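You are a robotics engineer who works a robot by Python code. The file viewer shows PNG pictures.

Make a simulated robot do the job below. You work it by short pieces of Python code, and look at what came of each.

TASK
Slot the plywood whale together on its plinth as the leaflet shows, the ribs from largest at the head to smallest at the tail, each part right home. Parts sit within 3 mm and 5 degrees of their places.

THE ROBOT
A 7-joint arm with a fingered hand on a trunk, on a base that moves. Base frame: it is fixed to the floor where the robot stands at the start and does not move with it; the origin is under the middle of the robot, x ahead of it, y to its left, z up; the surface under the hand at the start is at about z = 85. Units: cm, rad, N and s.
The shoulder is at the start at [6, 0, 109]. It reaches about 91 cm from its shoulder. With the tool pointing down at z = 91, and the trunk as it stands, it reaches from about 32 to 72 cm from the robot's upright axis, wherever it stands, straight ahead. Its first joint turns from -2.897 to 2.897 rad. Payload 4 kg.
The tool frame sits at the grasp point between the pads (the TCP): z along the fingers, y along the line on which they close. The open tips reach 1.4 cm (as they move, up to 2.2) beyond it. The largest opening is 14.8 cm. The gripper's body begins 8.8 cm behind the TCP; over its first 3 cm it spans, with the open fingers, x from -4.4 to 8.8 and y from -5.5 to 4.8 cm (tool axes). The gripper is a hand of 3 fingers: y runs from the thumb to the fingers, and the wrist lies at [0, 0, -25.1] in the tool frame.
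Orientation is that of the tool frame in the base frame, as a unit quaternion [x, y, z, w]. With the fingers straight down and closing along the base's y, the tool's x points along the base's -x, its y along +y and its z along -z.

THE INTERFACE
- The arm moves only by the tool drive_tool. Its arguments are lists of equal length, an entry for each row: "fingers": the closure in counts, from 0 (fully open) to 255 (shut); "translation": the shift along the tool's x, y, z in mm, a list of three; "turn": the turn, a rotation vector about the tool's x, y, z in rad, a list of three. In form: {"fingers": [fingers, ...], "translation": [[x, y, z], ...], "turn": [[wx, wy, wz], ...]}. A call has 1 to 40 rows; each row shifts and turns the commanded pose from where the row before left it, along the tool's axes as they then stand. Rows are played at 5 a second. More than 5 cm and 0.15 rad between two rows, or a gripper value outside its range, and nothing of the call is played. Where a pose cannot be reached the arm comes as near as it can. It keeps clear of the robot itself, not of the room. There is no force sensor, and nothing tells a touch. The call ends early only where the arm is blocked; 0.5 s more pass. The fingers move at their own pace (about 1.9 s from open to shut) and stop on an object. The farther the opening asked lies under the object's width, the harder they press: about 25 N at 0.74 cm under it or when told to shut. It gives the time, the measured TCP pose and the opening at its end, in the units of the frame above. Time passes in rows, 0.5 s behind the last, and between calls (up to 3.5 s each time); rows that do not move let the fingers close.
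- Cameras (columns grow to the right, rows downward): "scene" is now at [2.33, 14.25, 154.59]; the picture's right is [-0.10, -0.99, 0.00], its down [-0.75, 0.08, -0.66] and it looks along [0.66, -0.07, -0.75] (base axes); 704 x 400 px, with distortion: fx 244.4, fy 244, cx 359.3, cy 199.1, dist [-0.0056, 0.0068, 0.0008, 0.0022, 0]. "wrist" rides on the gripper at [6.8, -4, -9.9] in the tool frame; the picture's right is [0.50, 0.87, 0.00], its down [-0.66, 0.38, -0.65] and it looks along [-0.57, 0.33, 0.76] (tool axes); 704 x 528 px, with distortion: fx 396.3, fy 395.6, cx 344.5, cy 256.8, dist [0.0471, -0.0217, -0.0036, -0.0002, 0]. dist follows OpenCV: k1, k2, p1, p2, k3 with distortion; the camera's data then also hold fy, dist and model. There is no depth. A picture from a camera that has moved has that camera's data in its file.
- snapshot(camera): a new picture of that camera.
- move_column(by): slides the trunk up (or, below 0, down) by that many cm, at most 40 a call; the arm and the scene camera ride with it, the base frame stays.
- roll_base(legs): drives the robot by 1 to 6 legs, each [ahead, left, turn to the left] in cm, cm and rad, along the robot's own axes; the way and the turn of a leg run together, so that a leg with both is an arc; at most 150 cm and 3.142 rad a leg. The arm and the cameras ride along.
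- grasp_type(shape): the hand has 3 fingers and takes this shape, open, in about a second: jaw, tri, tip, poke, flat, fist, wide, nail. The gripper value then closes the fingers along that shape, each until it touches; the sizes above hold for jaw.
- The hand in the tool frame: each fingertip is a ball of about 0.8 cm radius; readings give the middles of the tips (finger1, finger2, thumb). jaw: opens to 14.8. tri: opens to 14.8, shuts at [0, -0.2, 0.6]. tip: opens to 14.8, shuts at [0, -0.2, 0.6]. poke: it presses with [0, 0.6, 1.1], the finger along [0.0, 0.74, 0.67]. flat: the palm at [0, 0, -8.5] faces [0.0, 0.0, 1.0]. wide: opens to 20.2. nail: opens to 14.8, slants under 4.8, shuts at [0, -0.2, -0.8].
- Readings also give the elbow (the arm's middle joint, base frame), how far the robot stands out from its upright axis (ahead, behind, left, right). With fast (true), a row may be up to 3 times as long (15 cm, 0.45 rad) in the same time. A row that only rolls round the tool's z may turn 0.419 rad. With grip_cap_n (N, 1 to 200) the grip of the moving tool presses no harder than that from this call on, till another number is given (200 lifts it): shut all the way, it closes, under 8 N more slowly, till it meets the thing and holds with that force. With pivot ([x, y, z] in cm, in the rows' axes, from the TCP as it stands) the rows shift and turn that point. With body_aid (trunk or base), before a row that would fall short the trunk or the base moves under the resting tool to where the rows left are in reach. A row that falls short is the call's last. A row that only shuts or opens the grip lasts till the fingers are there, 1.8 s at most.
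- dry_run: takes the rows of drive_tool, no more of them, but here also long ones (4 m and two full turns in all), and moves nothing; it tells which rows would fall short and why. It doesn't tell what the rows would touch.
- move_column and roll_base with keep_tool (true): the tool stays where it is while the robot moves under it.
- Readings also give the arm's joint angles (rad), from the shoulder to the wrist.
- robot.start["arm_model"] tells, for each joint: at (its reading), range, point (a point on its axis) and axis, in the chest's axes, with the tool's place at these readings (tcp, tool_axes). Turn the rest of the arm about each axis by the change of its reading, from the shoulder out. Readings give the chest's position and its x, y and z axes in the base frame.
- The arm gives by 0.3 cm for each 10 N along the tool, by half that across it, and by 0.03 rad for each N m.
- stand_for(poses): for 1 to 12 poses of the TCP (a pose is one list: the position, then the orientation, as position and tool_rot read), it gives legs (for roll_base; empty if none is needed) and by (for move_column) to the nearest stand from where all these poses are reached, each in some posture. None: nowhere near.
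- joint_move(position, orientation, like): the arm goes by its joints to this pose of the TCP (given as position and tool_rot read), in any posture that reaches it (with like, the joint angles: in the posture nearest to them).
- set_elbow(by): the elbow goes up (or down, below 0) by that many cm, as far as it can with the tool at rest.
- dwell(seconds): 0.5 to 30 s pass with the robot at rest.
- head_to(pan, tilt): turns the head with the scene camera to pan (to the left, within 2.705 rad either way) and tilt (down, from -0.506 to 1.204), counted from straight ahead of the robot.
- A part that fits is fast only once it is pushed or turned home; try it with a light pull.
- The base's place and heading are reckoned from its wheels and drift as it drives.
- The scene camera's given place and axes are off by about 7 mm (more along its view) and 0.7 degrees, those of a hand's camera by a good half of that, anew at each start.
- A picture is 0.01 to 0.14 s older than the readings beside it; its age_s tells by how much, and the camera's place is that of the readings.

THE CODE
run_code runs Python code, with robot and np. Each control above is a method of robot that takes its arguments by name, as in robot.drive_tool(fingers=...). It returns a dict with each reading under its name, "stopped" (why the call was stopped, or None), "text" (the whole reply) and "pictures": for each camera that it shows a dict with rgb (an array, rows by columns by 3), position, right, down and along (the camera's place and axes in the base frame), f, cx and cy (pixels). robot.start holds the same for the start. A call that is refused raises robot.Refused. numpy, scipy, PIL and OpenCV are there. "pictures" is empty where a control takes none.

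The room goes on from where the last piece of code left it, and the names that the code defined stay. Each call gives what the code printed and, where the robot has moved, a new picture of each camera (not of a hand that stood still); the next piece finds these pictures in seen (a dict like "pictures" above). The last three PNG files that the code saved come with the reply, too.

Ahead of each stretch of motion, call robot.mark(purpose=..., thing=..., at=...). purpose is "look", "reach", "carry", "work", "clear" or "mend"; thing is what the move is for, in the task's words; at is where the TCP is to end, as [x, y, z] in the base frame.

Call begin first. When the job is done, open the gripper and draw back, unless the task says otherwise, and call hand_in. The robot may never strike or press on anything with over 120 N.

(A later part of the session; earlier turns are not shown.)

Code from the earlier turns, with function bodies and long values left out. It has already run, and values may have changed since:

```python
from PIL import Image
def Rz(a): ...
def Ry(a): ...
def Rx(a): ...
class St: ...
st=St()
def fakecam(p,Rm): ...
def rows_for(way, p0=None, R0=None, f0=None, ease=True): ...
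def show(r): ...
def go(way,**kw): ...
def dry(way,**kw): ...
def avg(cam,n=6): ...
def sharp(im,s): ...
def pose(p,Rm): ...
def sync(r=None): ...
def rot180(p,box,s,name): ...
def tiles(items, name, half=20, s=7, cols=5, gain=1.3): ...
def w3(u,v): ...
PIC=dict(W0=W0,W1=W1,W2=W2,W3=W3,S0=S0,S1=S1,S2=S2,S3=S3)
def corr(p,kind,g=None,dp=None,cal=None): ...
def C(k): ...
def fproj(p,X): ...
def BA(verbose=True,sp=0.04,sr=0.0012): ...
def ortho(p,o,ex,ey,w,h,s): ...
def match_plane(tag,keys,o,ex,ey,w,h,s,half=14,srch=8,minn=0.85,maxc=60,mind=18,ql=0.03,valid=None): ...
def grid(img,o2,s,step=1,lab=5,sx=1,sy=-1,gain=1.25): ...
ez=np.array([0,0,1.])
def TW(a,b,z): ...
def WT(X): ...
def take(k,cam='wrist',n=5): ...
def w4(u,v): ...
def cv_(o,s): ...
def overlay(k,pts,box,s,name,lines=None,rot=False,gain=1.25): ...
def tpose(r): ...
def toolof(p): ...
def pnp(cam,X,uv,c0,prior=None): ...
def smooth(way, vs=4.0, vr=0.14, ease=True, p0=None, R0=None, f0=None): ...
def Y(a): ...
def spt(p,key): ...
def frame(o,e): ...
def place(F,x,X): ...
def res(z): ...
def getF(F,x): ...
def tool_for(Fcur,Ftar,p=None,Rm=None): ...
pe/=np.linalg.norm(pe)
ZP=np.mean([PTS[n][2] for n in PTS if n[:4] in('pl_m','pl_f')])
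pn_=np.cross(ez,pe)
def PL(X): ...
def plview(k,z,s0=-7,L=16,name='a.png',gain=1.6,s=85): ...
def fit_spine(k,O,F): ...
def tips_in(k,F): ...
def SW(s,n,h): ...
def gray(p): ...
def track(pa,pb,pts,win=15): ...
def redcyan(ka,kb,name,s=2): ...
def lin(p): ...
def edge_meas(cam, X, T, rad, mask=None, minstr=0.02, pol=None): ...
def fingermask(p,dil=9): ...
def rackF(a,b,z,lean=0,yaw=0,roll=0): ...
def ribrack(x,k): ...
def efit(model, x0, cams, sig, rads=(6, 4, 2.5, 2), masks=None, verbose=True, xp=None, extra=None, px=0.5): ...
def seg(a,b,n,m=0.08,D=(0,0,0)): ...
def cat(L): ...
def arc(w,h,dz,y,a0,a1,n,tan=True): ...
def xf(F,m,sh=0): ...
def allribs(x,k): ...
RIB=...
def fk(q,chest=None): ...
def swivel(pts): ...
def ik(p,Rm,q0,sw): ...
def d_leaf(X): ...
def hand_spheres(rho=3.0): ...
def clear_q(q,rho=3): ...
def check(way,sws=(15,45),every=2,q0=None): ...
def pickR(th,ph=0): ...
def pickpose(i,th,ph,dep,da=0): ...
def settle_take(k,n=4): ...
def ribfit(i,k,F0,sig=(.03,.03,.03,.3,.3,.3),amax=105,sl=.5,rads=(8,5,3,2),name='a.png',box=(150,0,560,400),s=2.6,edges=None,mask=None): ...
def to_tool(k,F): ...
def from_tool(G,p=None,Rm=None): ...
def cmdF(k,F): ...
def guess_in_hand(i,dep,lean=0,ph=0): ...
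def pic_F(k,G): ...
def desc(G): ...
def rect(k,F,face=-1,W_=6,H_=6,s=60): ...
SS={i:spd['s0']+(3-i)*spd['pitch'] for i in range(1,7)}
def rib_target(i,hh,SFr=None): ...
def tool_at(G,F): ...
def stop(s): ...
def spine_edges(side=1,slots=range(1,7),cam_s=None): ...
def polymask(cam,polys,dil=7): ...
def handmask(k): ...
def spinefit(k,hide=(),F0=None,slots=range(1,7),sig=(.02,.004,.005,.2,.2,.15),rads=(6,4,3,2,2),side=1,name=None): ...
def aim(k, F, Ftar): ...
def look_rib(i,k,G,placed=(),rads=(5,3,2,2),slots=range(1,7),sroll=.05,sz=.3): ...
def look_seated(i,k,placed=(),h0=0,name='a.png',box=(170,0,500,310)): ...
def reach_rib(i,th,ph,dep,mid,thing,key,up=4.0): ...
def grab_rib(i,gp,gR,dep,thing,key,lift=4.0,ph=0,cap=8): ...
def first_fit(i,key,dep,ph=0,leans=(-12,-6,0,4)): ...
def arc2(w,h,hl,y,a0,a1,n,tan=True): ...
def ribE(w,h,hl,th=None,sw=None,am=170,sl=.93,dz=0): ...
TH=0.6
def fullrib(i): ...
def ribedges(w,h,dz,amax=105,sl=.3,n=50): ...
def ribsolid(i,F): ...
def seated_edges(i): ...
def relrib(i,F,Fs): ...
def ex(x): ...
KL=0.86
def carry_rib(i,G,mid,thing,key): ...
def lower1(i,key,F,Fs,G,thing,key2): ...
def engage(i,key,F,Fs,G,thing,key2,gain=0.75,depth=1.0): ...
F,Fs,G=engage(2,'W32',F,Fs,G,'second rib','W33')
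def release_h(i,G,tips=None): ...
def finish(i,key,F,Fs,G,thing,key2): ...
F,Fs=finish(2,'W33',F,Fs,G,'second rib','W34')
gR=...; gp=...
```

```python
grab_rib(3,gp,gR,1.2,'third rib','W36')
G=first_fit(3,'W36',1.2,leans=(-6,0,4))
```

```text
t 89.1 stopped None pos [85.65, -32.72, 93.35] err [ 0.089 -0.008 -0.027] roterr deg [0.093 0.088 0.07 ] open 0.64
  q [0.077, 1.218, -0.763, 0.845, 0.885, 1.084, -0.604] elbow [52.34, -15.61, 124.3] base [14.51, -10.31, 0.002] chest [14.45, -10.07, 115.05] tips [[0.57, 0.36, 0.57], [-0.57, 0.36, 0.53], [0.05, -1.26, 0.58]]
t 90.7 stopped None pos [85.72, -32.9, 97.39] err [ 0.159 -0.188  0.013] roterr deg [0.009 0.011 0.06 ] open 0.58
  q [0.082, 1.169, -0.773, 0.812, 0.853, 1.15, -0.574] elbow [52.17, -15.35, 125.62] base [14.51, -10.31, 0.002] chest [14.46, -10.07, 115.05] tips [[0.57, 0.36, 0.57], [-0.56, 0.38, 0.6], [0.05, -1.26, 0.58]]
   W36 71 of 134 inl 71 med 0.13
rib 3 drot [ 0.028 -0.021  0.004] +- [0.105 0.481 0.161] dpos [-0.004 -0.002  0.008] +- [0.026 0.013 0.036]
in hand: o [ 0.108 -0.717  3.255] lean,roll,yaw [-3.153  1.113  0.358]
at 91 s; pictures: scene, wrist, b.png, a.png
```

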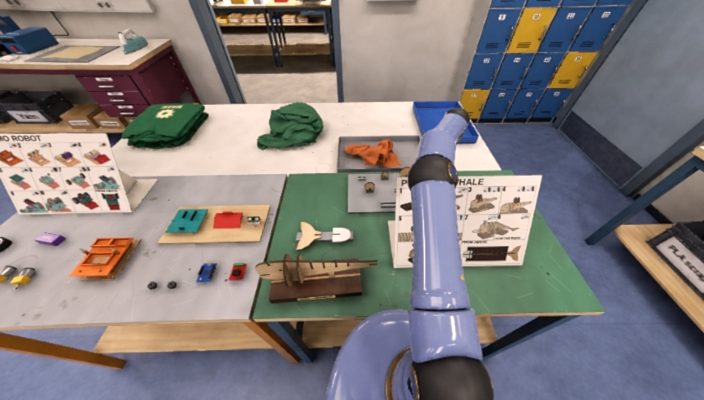

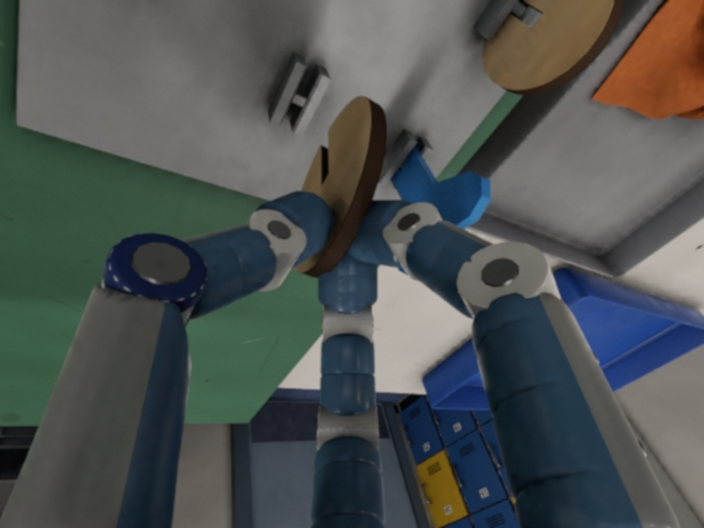

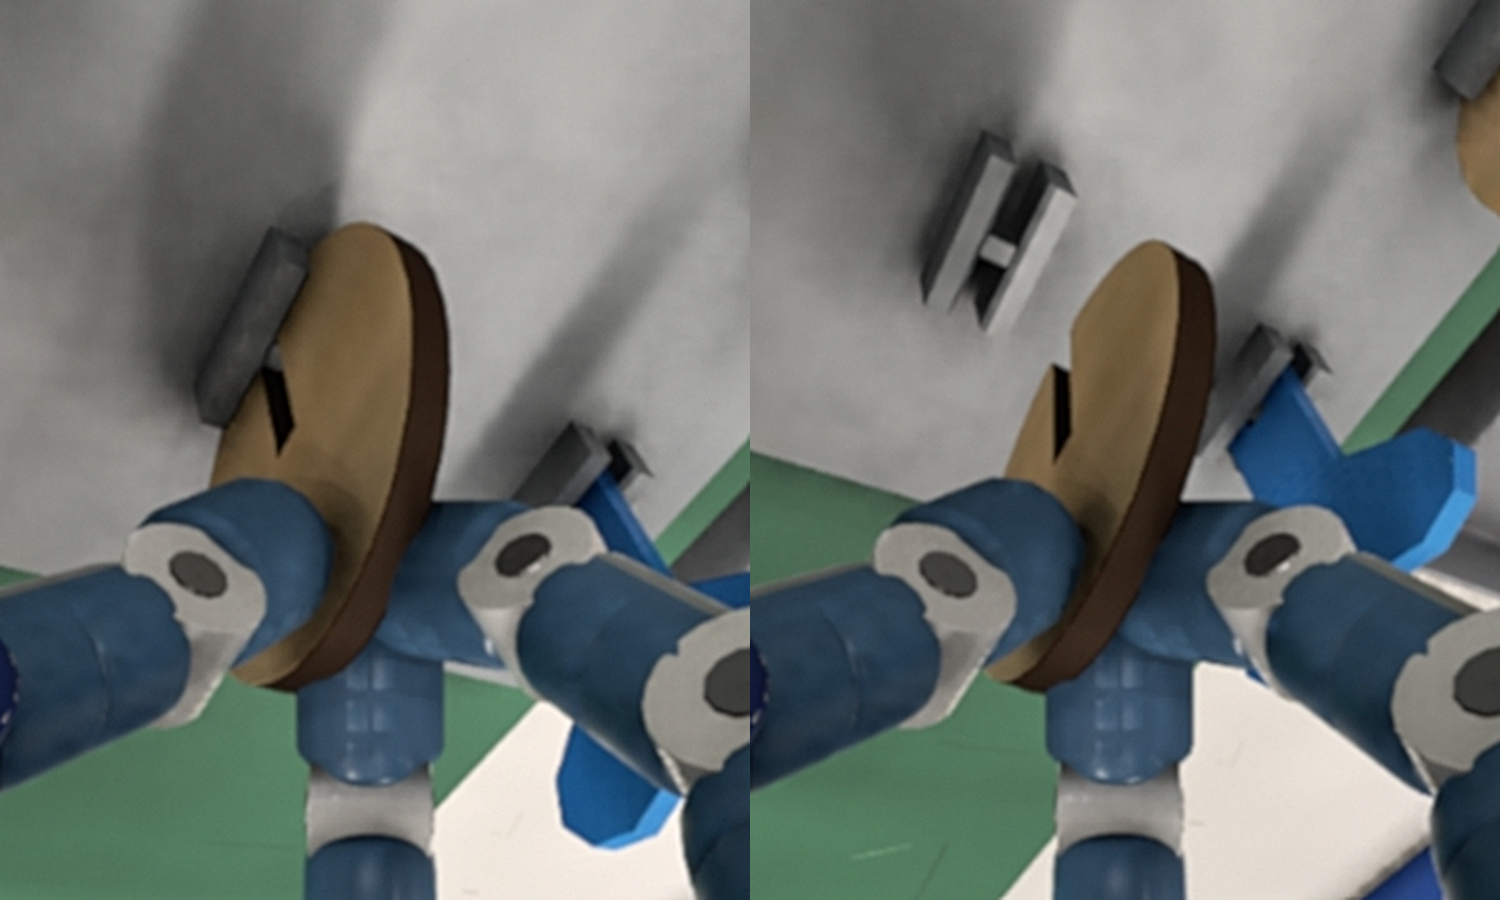

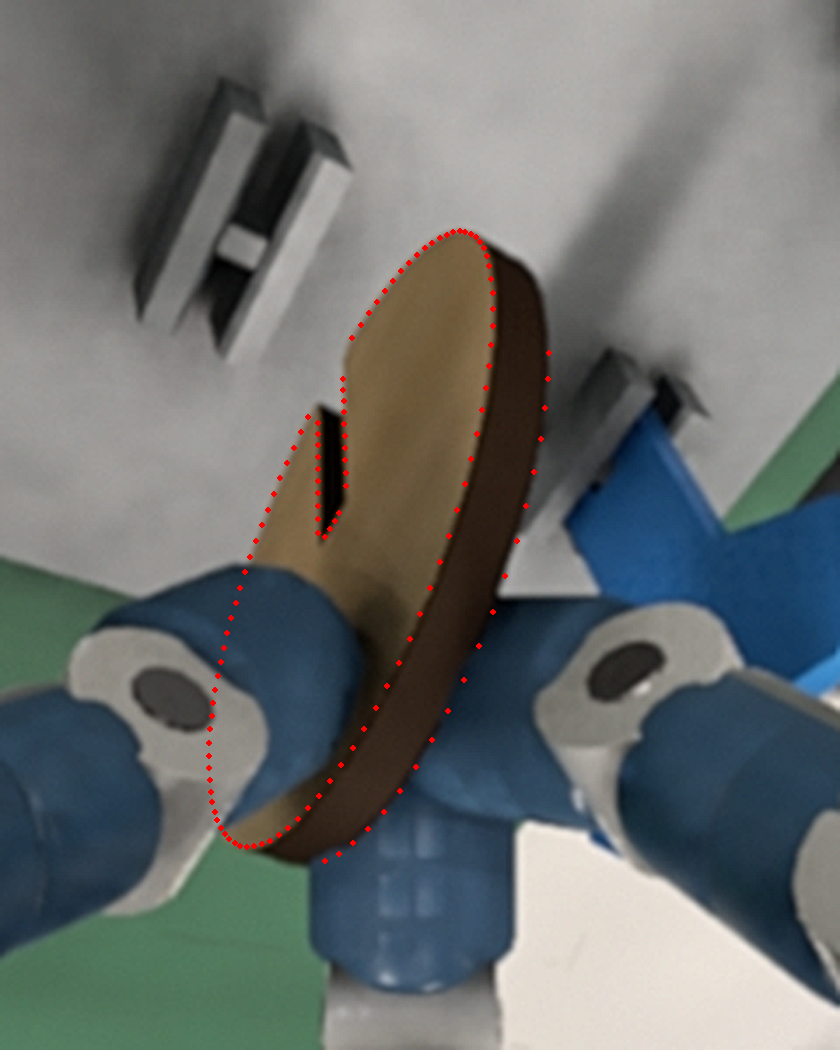

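```python
SF=frame([51.33,13.0,95.0],pe)
def carry_rib(i,G,mid,thing,key):
    hh=stop(SS[i])+KL*RIB[i]['h']+0.8
    hp,hR=tool_at(G,rib_target(i,hh))
    way=smooth(mid+[(hp+[6,-0.8,2.0],Rz(-9)@hR,255),(hp+[0.3,0,0.9],hR,255)],vs=3.8,vr=0.125)+[(hp+[0,0,.35],hR,255,4.99,.149),(hp,hR,255,4.99,.149)]
    check(way);dr=dry(way);assert 'every row is in reach' in dr['text']
    robot.mark(purpose='carry',thing=thing,at=hp.tolist())
    r=go(way);settle_take(key)
    return look_rib(i,key,G,placed=range(1,i),rads=(7,5,3,2,2),slots=range(max(1,i-1),7))
F,Fs,G=carry_rib(3,G,[((85,-23,102.5),Ry(-13)@Y(-92),255),((81,-5,106),Ry(-8)@Y(-72),255),((70,8,108),Ry(-3)@Y(-38),255)],'third rib','W37')
```

```text
sw 15 arm clr 10.2 hand clr 7.5 ikerr 0.00 maxreach 63.1 q [-1.5    0.287 -0.994  2.024  0.344  0.939 -1.208]
sw 45 arm clr 9.1 hand clr 7.5 ikerr 0.00 maxreach 63.1 q [-1.775  0.705 -1.535  2.024  0.825  1.192 -1.636]
22 rows: every row is in reach
fingertips at the last pose, as now bent (base frame): [[50.8, 14.1, 106.0], [52.0, 14.0, 106.0], [51.4, 12.3, 105.9]]
t 95.6 stopped None pos [51.45, 13.77, 106.36] err [ 0.055  0.156 -0.232] roterr deg [0.184 0.108 0.087] open 0.58
  q [-1.243, 0.225, -0.688, 2.025, 0.23, 0.908, -1.105] elbow [25.74, -1.31, 147.45] base [14.51, -10.31, 0.002] chest [14.47, -9.97, 115.34] tips [[0.57, 0.36, 0.57], [-0.59, 0.39, 0.47], [0.05, -1.26, 0.58]]
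   W37 88 of 134 inl 86 med 0.17
rib 3 drot [ 1.348 -0.055  0.043] +- [0.081 0.41  0.108] dpos [-0.027  0.059  0.061] +- [0.013 0.008 0.024]
   W37 102 of 180 inl 102 med 0.16
spine drot [ 0.035 -0.147 -0.303] +- [0.163 0.158 0.083] dpos [ 0.041 -0.013 -0.037] +- [0.005 0.011 0.031]
rib rel slot (x across, y along, up): centre [-0.021  0.116  8.325] mouth [-0.027  0.194  4.877] lean,roll,yaw [1.29  0.093 0.328]
in hand: o [ 0.134 -0.654  3.196] lean,roll,yaw [-1.805  1.06   0.403]
at 96 s; pictures: scene, wrist, a.png
```

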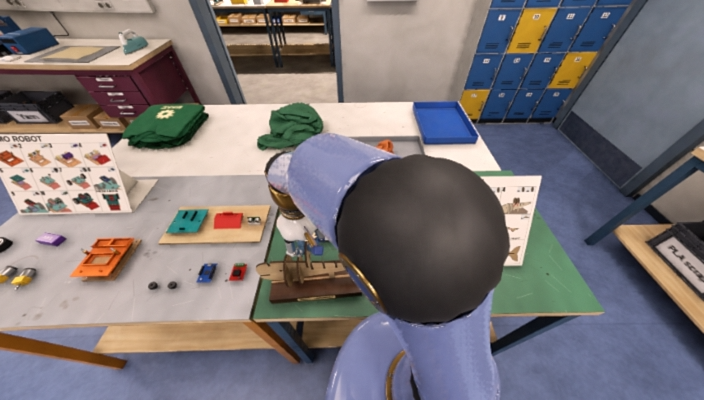

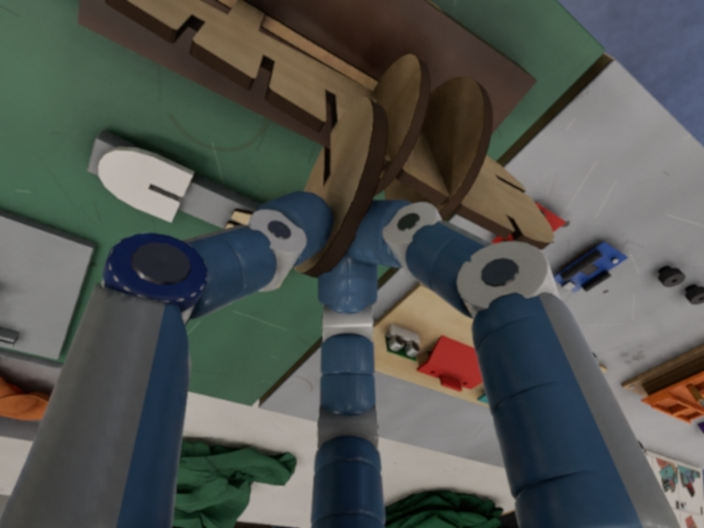

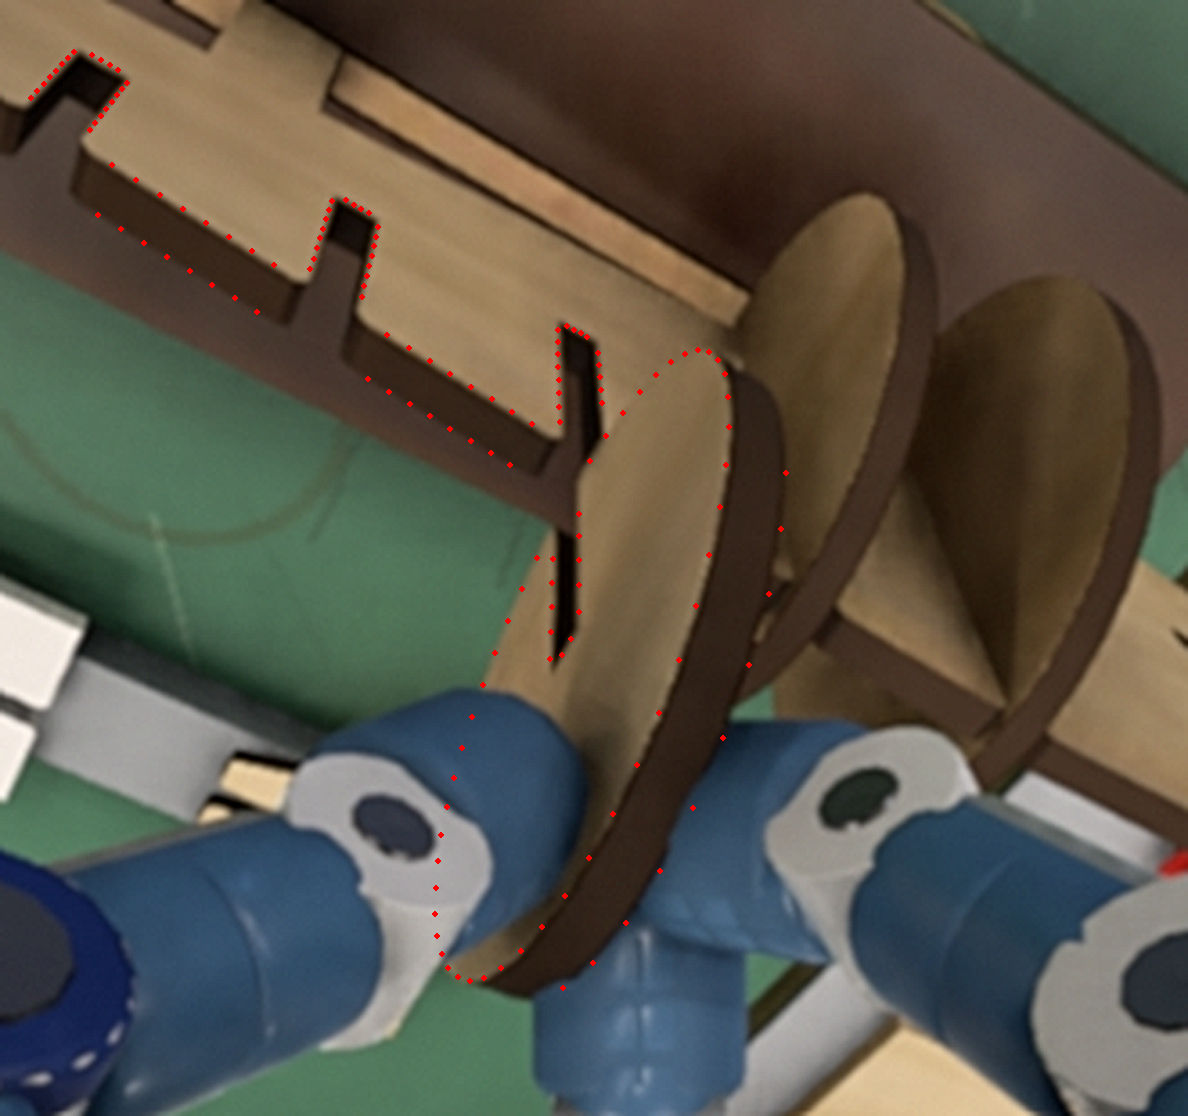

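```python
def lower1(i,key,F,Fs,G,thing,key2,gain=0.6):
    top=stop(SS[i])
    pa,Ra=aim(key,F,rib_target(i,top+KL*RIB[i]['h']+0.35,Fs));pb,Rb=aim(key,F,rib_target(i,top+0.45,Fs))
    c=(rib_target(i,0,Fs)[0]-F[0]+ez*0)*[1,1,0];c=c+ (Fs[1][:,2]*[1,1,0])*(F[0]-Fs[0])[2];c*=(1-gain)
    robot.mark(purpose='carry',thing=thing,at=pb.tolist())
    r=go([(pa-c,Ra,255,0.4),(pb-c,Rb,255,0.9)]);settle_take(key2)
    return look_rib(i,key2,G,placed=range(1,i),sroll=.004,sz=.03,slots=range(max(1,i-1),7))
F,Fs,G=lower1(3,'W37',F,Fs,G,'third rib','W38')
```

```text
t 97.2 stopped None pos [51.63, 13.68, 102.67] err [ 0.215  0.06  -0.089] roterr deg [-0.245 -0.136 -0.178] open 0.58
  q [-1.262, 0.316, -0.71, 2.065, 0.297, 0.819, -1.15] elbow [26.69, 1.87, 146.32] base [14.51, -10.31, 0.002] chest [14.48, -9.98, 115.31] tips [[0.57, 0.36, 0.57], [-0.59, 0.39, 0.47], [0.05, -1.26, 0.58]]
   W38 60 of 134 inl 57 med 0.16
rib 3 drot [ 0.223 -0.08  -0.081] +- [0.097 0.22  0.146] dpos [ 0.01   0.015 -0.009] +- [0.016 0.009 0.025]
   W38 90 of 180 inl 88 med 0.14
spine drot [-0.204 -0.196 -0.373] +- [0.179 0.155 0.092] dpos [ 0.169 -0.139 -0.028] +- [0.006 0.017 0.032]
rib rel slot (x across, y along, up): centre [ 0.021 -0.042  4.533] mouth [ 0.03  -0.047  1.085] lean,roll,yaw [-0.093 -0.152 -0.092]
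in hand: o [ 0.125 -0.639  3.206] lean,roll,yaw [-1.583  0.977  0.325]
at 97 s; pictures: scene, wrist, a.png
```

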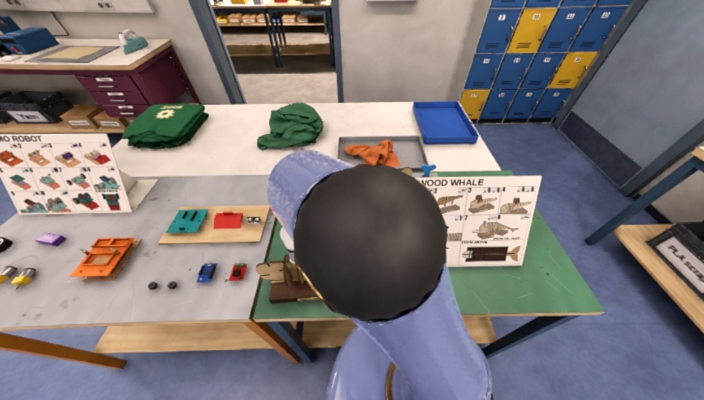

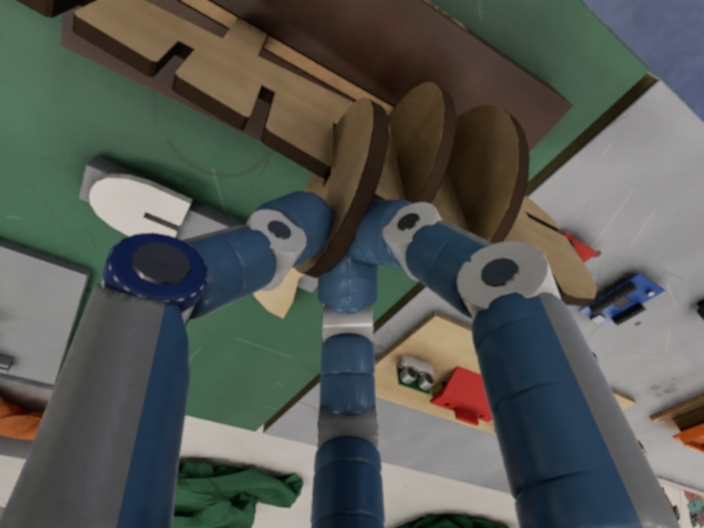

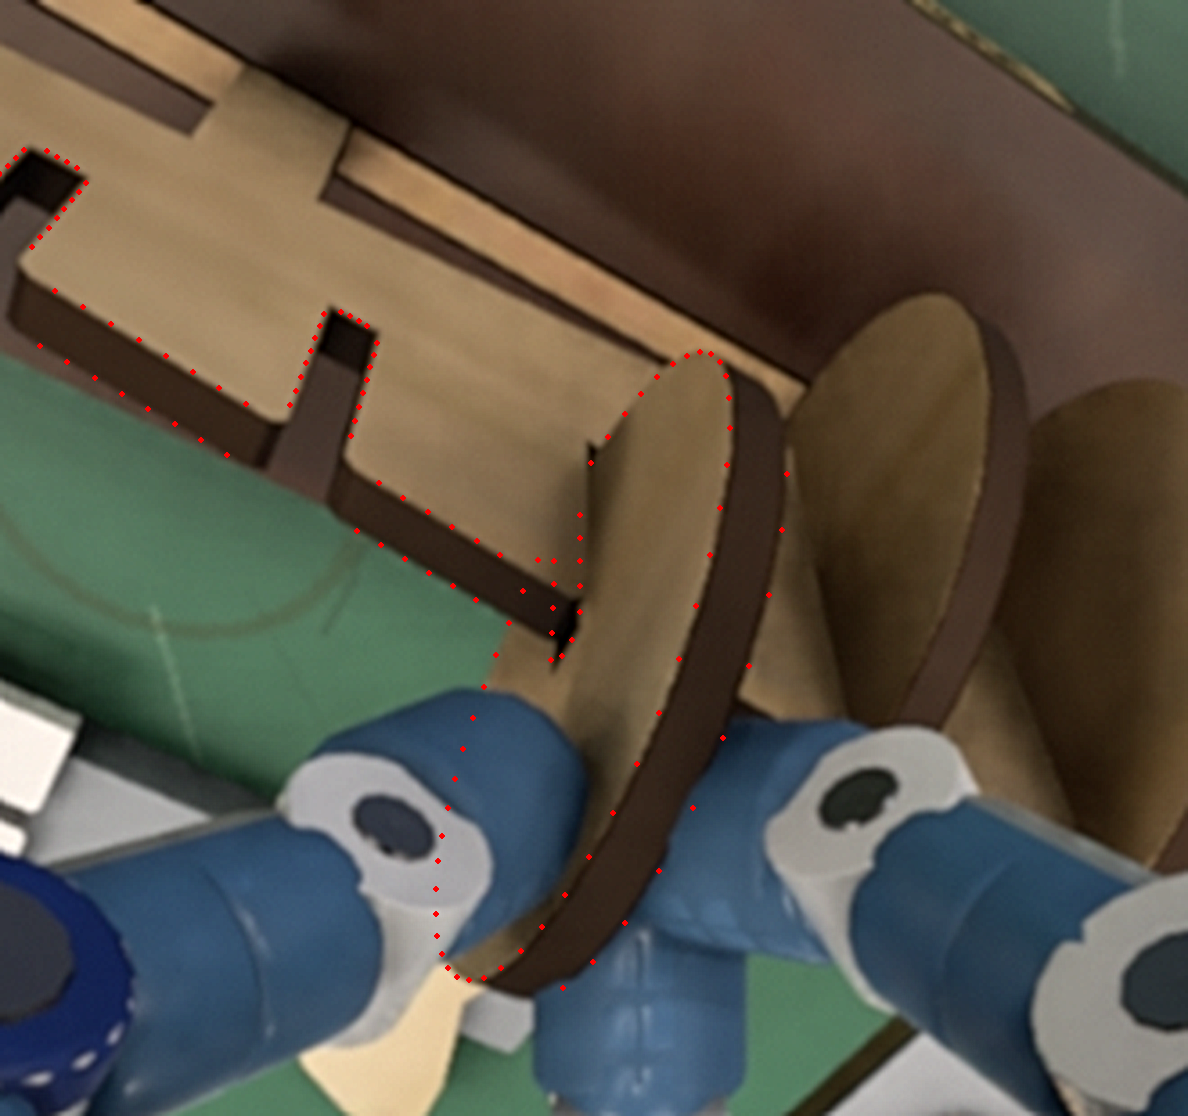

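```python
def insert(i,key,F,Fs,G,thing,k2,k3):
    hh=release_h(i,G);G0=G
    F,Fs,G=engage(i,key,F,Fs,G,thing,k2,depth=stop(SS[i])-hh)
    o=rib_target(i,0,Fs);o=o[1].T@(F[0]-o[0])
    slip=G0[0][2]-G[0][2];print('slip',slip,'height',o[2],'wanted',hh)
    if abs(slip)<0.15 and abs(o[2]-hh)<0.25 and abs(o[0])<0.15 and abs(o[1])<0.12:
        r=go([(st.p,None,236,1),(st.p,None,226,1)]);settle_take(k3)
        return look_seated(i,k3,placed=range(1,i))
    print('NOT RELEASED');return F,Fs
F,Fs=insert(3,'W38',F,Fs,G,'third rib','W39','W40')
```

```text
[-0.009  0.029 -0.229]
t 99.5 stopped None pos [51.57, 13.57, 100.76] err [ 0.161 -0.09  -0.008] roterr deg [-0.109  0.274  0.313] open 0.58
  q [-1.223, 0.356, -0.675, 2.082, 0.342, 0.775, -1.201] elbow [27.48, 2.68, 145.78] base [14.51, -10.31, 0.002] chest [14.47, -9.98, 115.31] tips [[0.57, 0.36, 0.57], [-0.59, 0.39, 0.47], [0.05, -1.26, 0.58]]
   W39 56 of 134 inl 54 med 0.24
rib 3 drot [-0.088  0.028 -0.747] +- [0.125 0.531 0.184] dpos [-0.066 -0.071  0.129] +- [0.016 0.015 0.044]
   W39 97 of 180 inl 94 med 0.23
spine drot [-0.06  -0.342 -0.434] +- [0.179 0.136 0.091] dpos [ 0.095 -0.093  0.054] +- [0.005 0.017 0.028]
rib rel slot (x across, y along, up): centre [-0.173 -0.13   2.689] mouth [-0.187 -0.143 -0.759] lean,roll,yaw [-0.206  0.218 -0.35 ]
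in hand: o [ 0.188 -0.708  3.075] lean,roll,yaw [-1.684  0.984 -0.423]
slip 0.1315481214344092 height 2.688795666822322 wanted 2.5412848401388395
NOT RELEASED
at 99 s; pictures: scene, wrist, a.png
```

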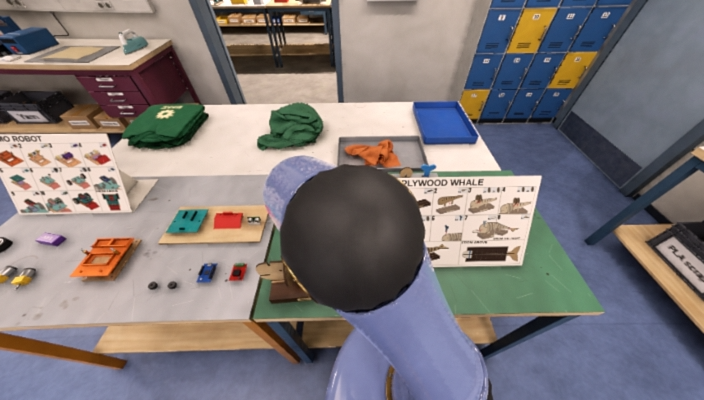

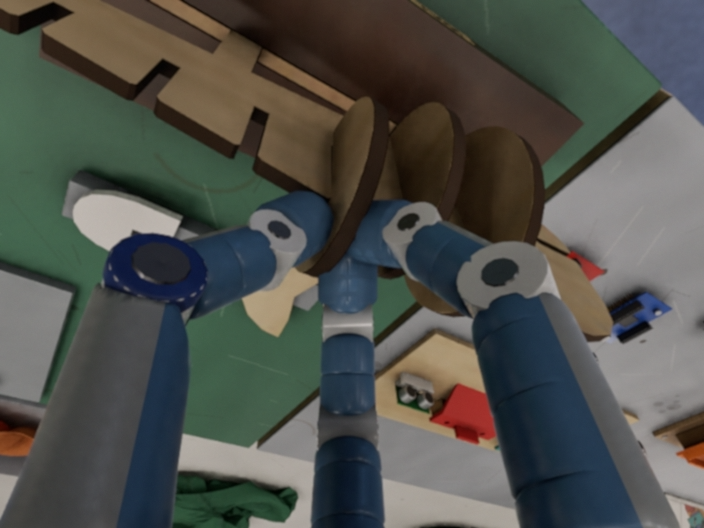

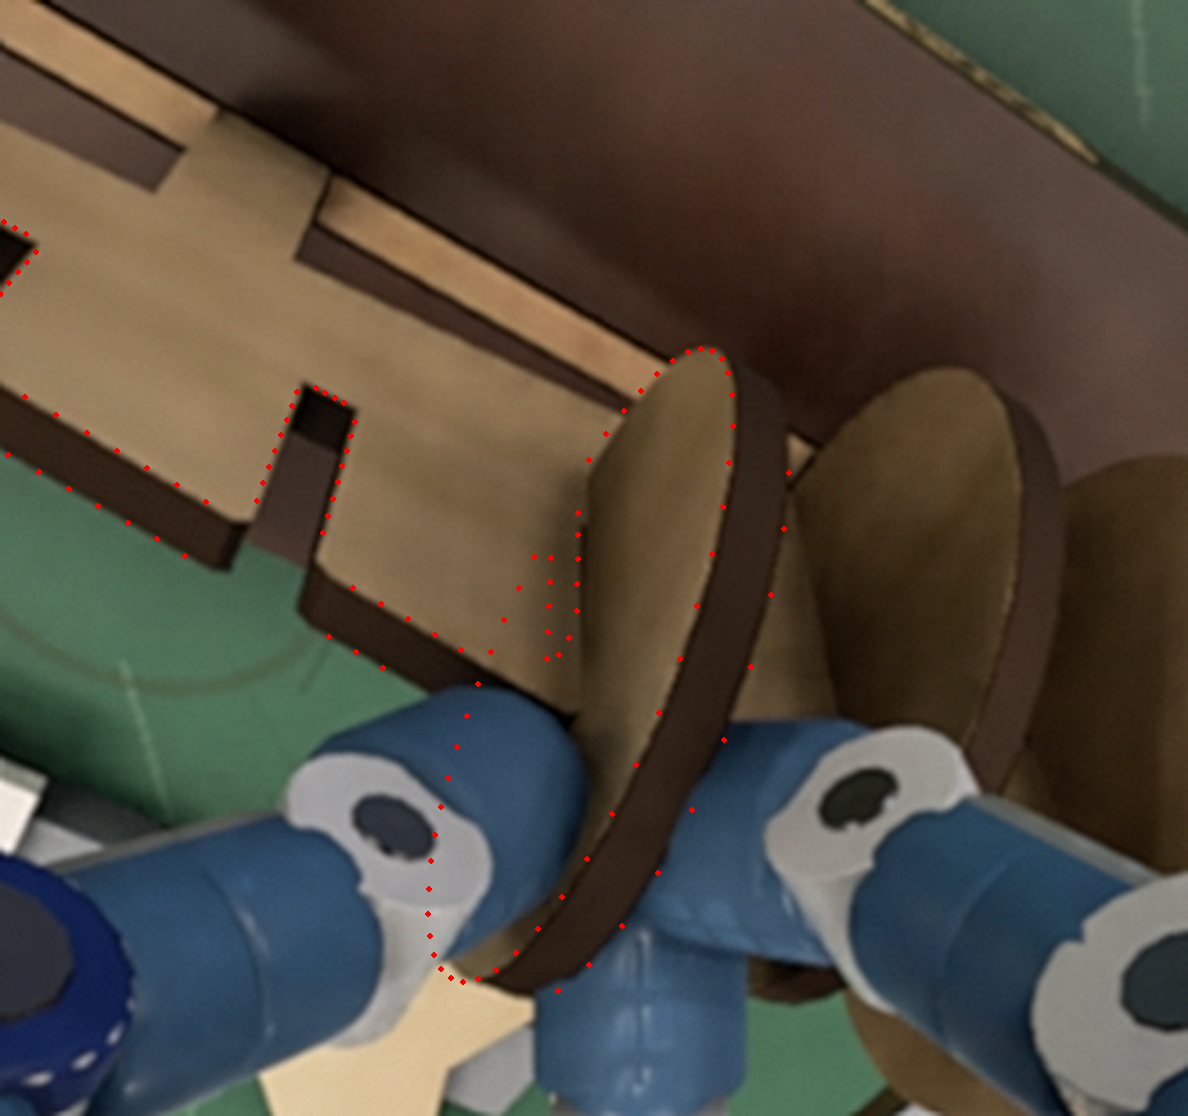

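```python
r=go([(st.p,None,236,1),(st.p,None,226,1)]);settle_take('W40')
F,Fs=look_seated(3,'W40',placed=(1,2))
p_,R_=toolof(PIC['W40']);print((p_+np.array(r['fingertips'])@R_.T-Fs[0])@Fs[1])
```

```text
t 100.9 stopped None pos [51.57, 13.58, 100.77] err [ 0.161 -0.08   0.002] roterr deg [-0.109  0.274  0.313] open 1.76
  q [-1.223, 0.356, -0.675, 2.082, 0.342, 0.775, -1.201] elbow [27.48, 2.68, 145.78] base [14.51, -10.31, 0.002] chest [14.47, -9.98, 115.31] tips [[1.28, 0.71, 0.39], [-1.23, 0.83, 0.46], [-0.05, -1.56, 0.61]]
   W40 94 of 216 inl 91 med 0.26
spine drot [-0.171 -0.349 -0.414] +- [0.182 0.138 0.093] dpos [ 0.09 -0.06  0.06] +- [0.006 0.017 0.028]
   W40 70 of 87 inl 70 med 0.13
rib 3 drot [-0.603  0.058  0.323] +- [0.114 0.284 0.278] dpos [-0.127  0.002  0.112] +- [0.018 0.028 0.076]
rib rel slot (x across, y along, up): centre [-0.127  0.002  0.112] mouth [-0.131 -0.035 -3.336] lean,roll,yaw [-0.603  0.059  0.323]
[[ 1.313  1.246  5.402]
 [ 1.435 -1.265  5.365]
 [-0.951 -0.088  5.139]]
at 101 s; pictures: scene, wrist, a.png
```

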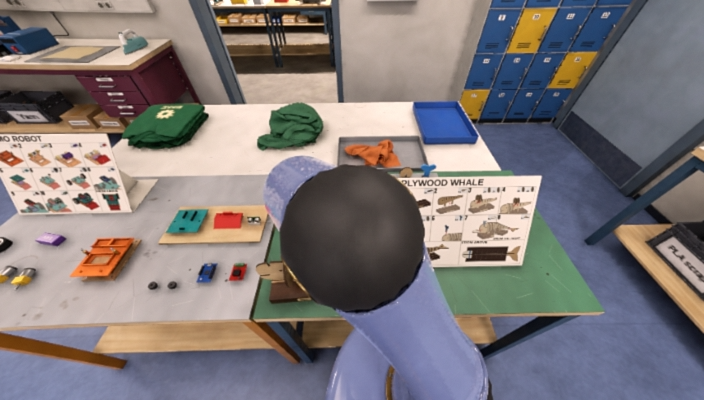

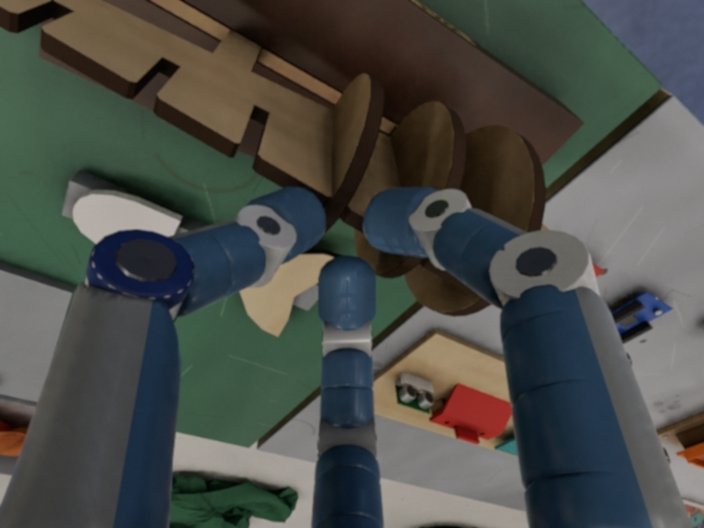

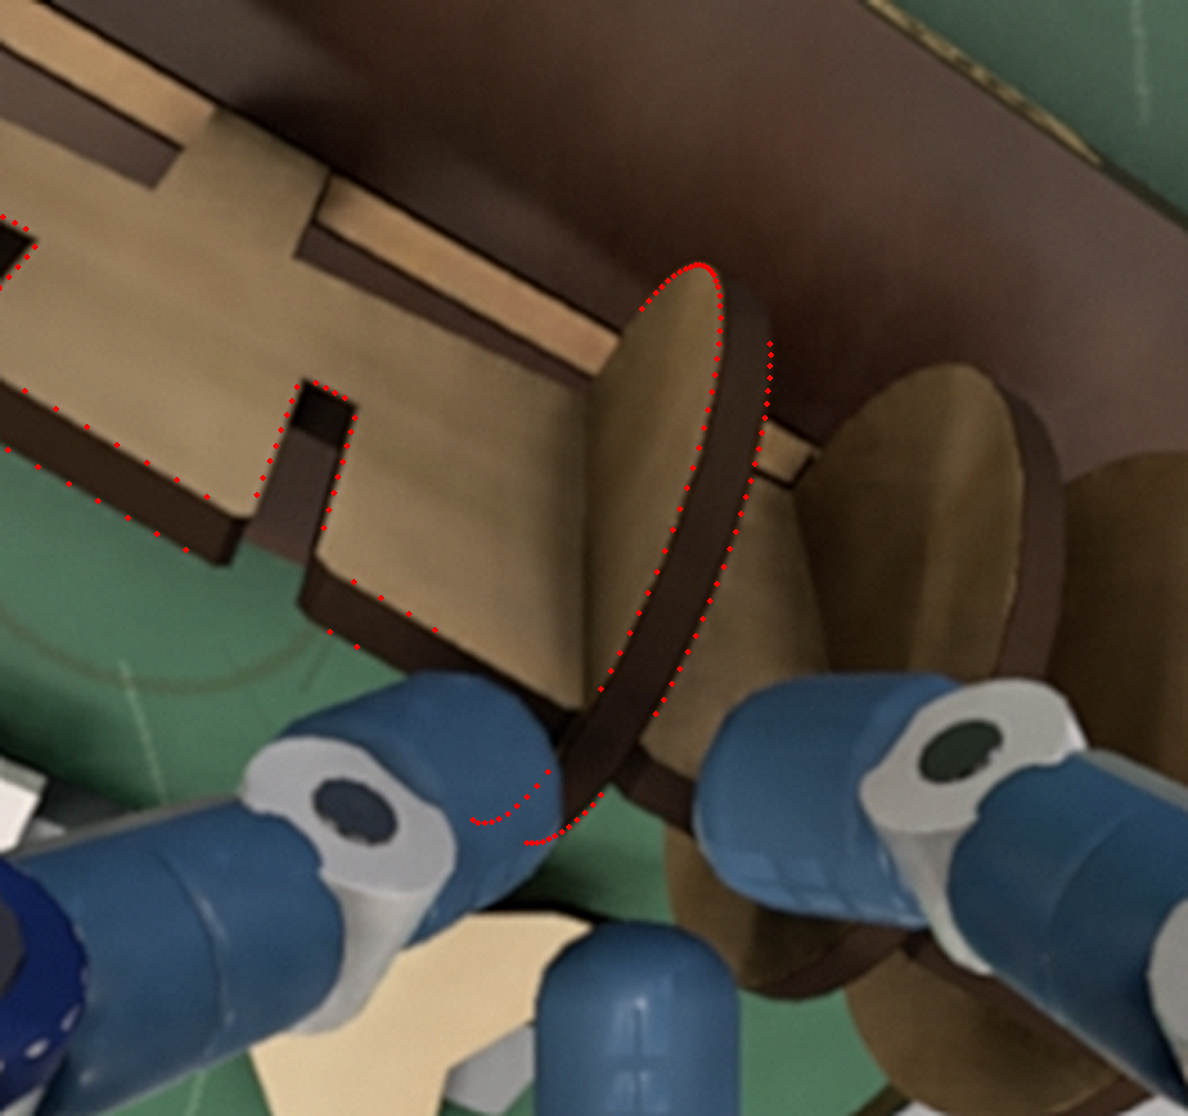

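```python
q0=st.p.copy();qa=q0-1.07*pe+[0,0,0.1]
robot.mark(purpose='work',thing='third rib',at=(qa+[0,0,-2.1]).tolist())
r=go([(qa,None,245,0.55),(qa+[0,0,-0.5],None,245,0.5)]);settle_take('W41')
r=go([(qa+[0,0,-2.1],None,245,0.27)]);settle_take('W42')
def plinth_edges():
    z=ZP-SF[0][2];L=[]
    for a,b in[((-13.4,.33),(-6,.33)),((-4,.33),(3.7,.33)),((-13.4,5.5),(13.4,5.5)),((13.55,-5.3),(13.55,5.3)),((-13.55,-5.3),(-13.55,5.3))]: L.append(seg((*a,z),(*b,z),15))
    return cat(L)
for k in('W41','W42'):
    Fs,Xs=spinefit(k,[ribsolid(j,rib_target(j,0)) for j in(1,2,3)],slots=range(3,7))
redcyan('W41','W42','a.png')
```

```text
t 102.1 stopped None pos [51.47, 12.64, 100.27] err [ 0.09   0.049 -0.098] roterr deg [-0.109  0.274  0.313] open 0.6
  q [-1.204, 0.347, -0.674, 2.108, 0.34, 0.757, -1.223] elbow [27.44, 2.36, 146.06] base [14.51, -10.31, 0.002] chest [14.47, -9.97, 115.31] tips [[0.87, 0.47, 0.57], [-0.99, 0.51, 0.47], [0.03, -1.04, 0.61]]
t 103.8 stopped None pos [51.5, 12.73, 99.84] err [0.12  0.139 1.072] roterr deg [ 0.682 -0.542  0.19 ] open 0.71
  q [-1.189, 0.351, -0.658, 2.121, 0.361, 0.726, -1.243] elbow [27.96, 2.36, 146.02] base [14.51, -10.31, 0.002] chest [14.29, -10.05, 115.12] tips [[0.82, 0.5, 0.34], [-0.99, 0.51, 0.47], [0.03, -1.04, 0.61]]
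   W41 100 of 144 inl 96 med 0.27
spine drot [-0.392 -0.342 -0.312] +- [0.18  0.133 0.087] dpos [-0.031  0.019 -0.075] +- [0.005 0.016 0.026]
   W42 97 of 144 inl 93 med 0.29
spine drot [ 0.43  -0.448 -0.361] +- [0.188 0.13  0.092] dpos [ 0.009 -0.141 -0.338] +- [0.004 0.016 0.025]
at 104 s; pictures: scene, wrist, a.png
```

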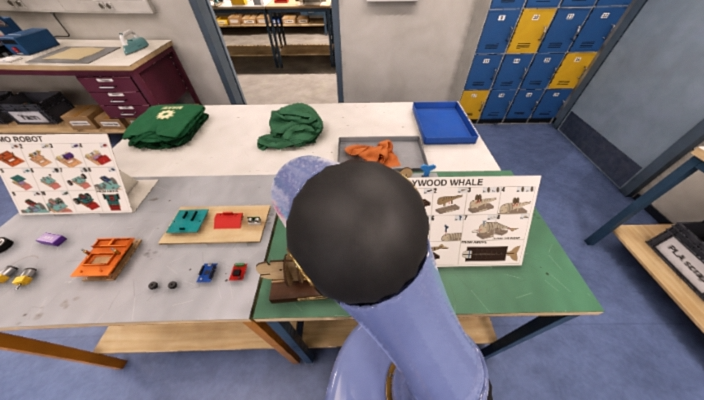

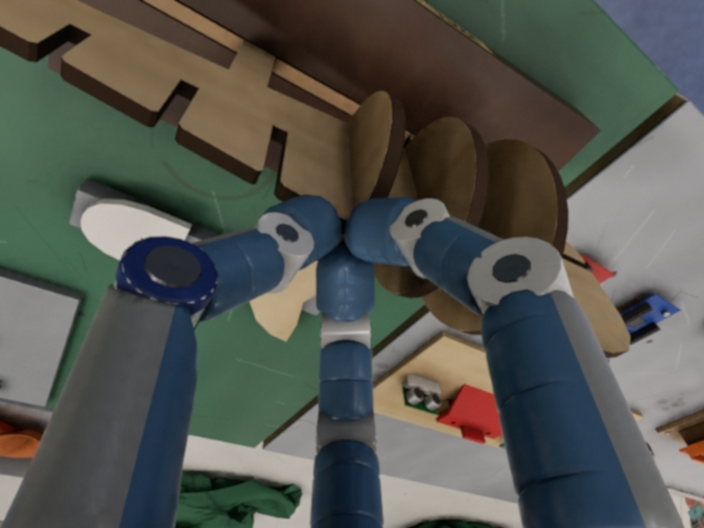

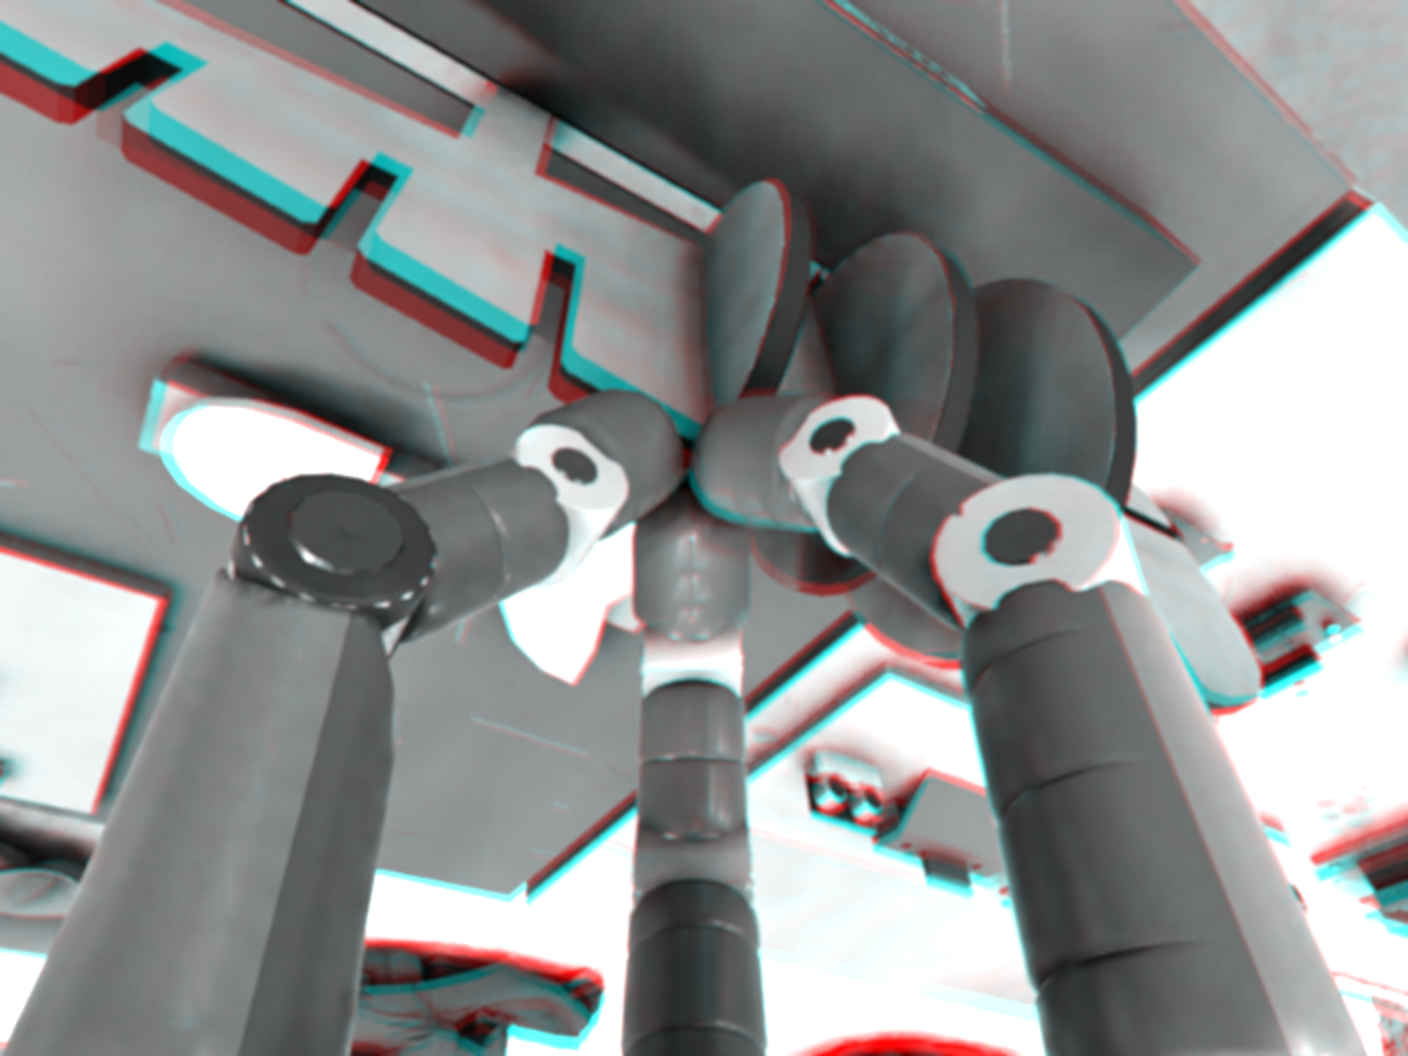

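```python
def plinth_edges():
    z=-6.6;L=[]
    for a,b,D in[((-13.3,.33),(-6,.33),(0,-1,0)),((-4,.33),(3.7,.33),(0,-1,0)),((-13.3,5.5),(13.3,5.5),(0,0,0)),((13.45,-5.3),(13.45,5.3),(0,0,0)),((-13.5,-5.3),(-13.5,5.3),(0,0,0))]: L.append(seg((*a,z),(*b,z),15,.05,D))
    return cat(L)
def legpts(k,Fs,box,name): return overlay(k,Fs[0]+np.array([[s_,TH/2,h_] for s_ in(-5.85,-4.23) for h_ in np.arange(-7,-2.4,.5)])@Fs[1].T,box,7,name)
ims=[]
for k,box in(('W40',(190,10,310,100)),('W41',(200,20,320,110)),('W42',(200,20,320,110))):
    Fs,Xs=spinefit(k,[ribsolid(j,rib_target(j,0)) for j in(1,2,3)],slots=range(3,7))
    a=grid(ortho(C(k),Fs[0]+Fs[1]@[-8,TH/2,1],Fs[1][:,0],-Fs[1][:,2],6,9,75),(-8,1),75,step=.5,lab=1);ims.append(a)
Image.fromarray(np.hstack(ims)).save('a.png')
```

```text
W40 94 of 144 inl 91 med 0.26
spine drot [-0.171 -0.349 -0.414] +- [0.182 0.138 0.093] dpos [ 0.09 -0.06  0.06] +- [0.006 0.017 0.028]
   W41 100 of 144 inl 96 med 0.27
spine drot [-0.392 -0.342 -0.312] +- [0.18  0.133 0.087] dpos [-0.031  0.019 -0.075] +- [0.005 0.016 0.026]
   W42 97 of 144 inl 93 med 0.29
spine drot [ 0.43  -0.448 -0.361] +- [0.188 0.13  0.092] dpos [ 0.009 -0.141 -0.338] +- [0.004 0.016 0.025]
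at 104 s; pictures: a.png
```

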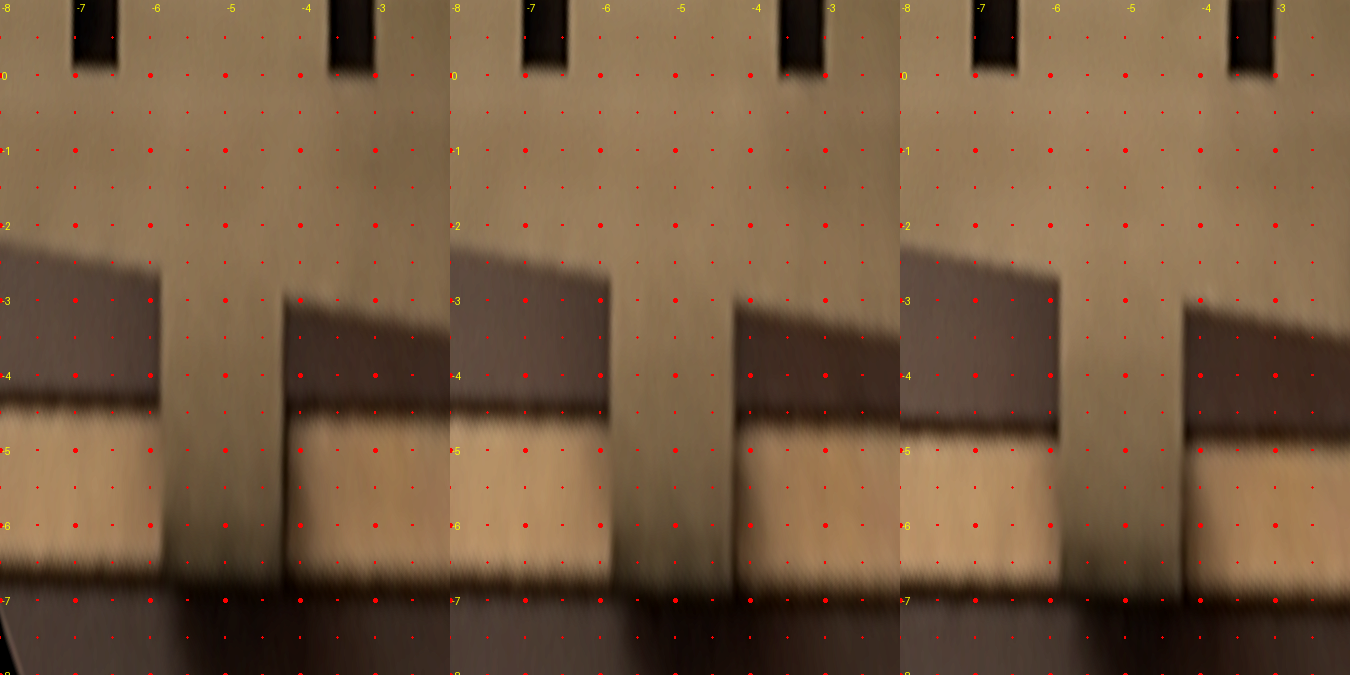

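```python
qb=st.p+[0,0,0.95]
r=go([(qb,None,245,0.35),(qb+0.25*pn_,None,245,0.13)]);settle_take('W43')
Fs,Xs=spinefit('W43',[ribsolid(j,rib_target(j,0)) for j in(1,2,3)],slots=range(3,7))
```

```text
t 105.0 stopped None pos [51.34, 12.47, 100.2] err [ 0.21  -0.128  0.482] roterr deg [ 0.344 -0.076  0.197] open 0.53
  q [-1.196, 0.34, -0.661, 2.121, 0.344, 0.742, -1.225] elbow [27.59, 2.1, 146.04] base [14.51, -10.32, 0.002] chest [14.3, -10.2, 115.18] tips [[0.9, 0.62, 0.75], [-1.0, 0.44, 0.56], [0.03, -1.04, 0.61]]
   W43 100 of 144 inl 96 med 0.27
spine drot [-1.353 -0.373 -0.351] +- [0.172 0.132 0.084] dpos [ 0.124  0.181 -0.083] +- [0.004 0.015 0.026]
at 105 s; pictures: scene, wrist
```

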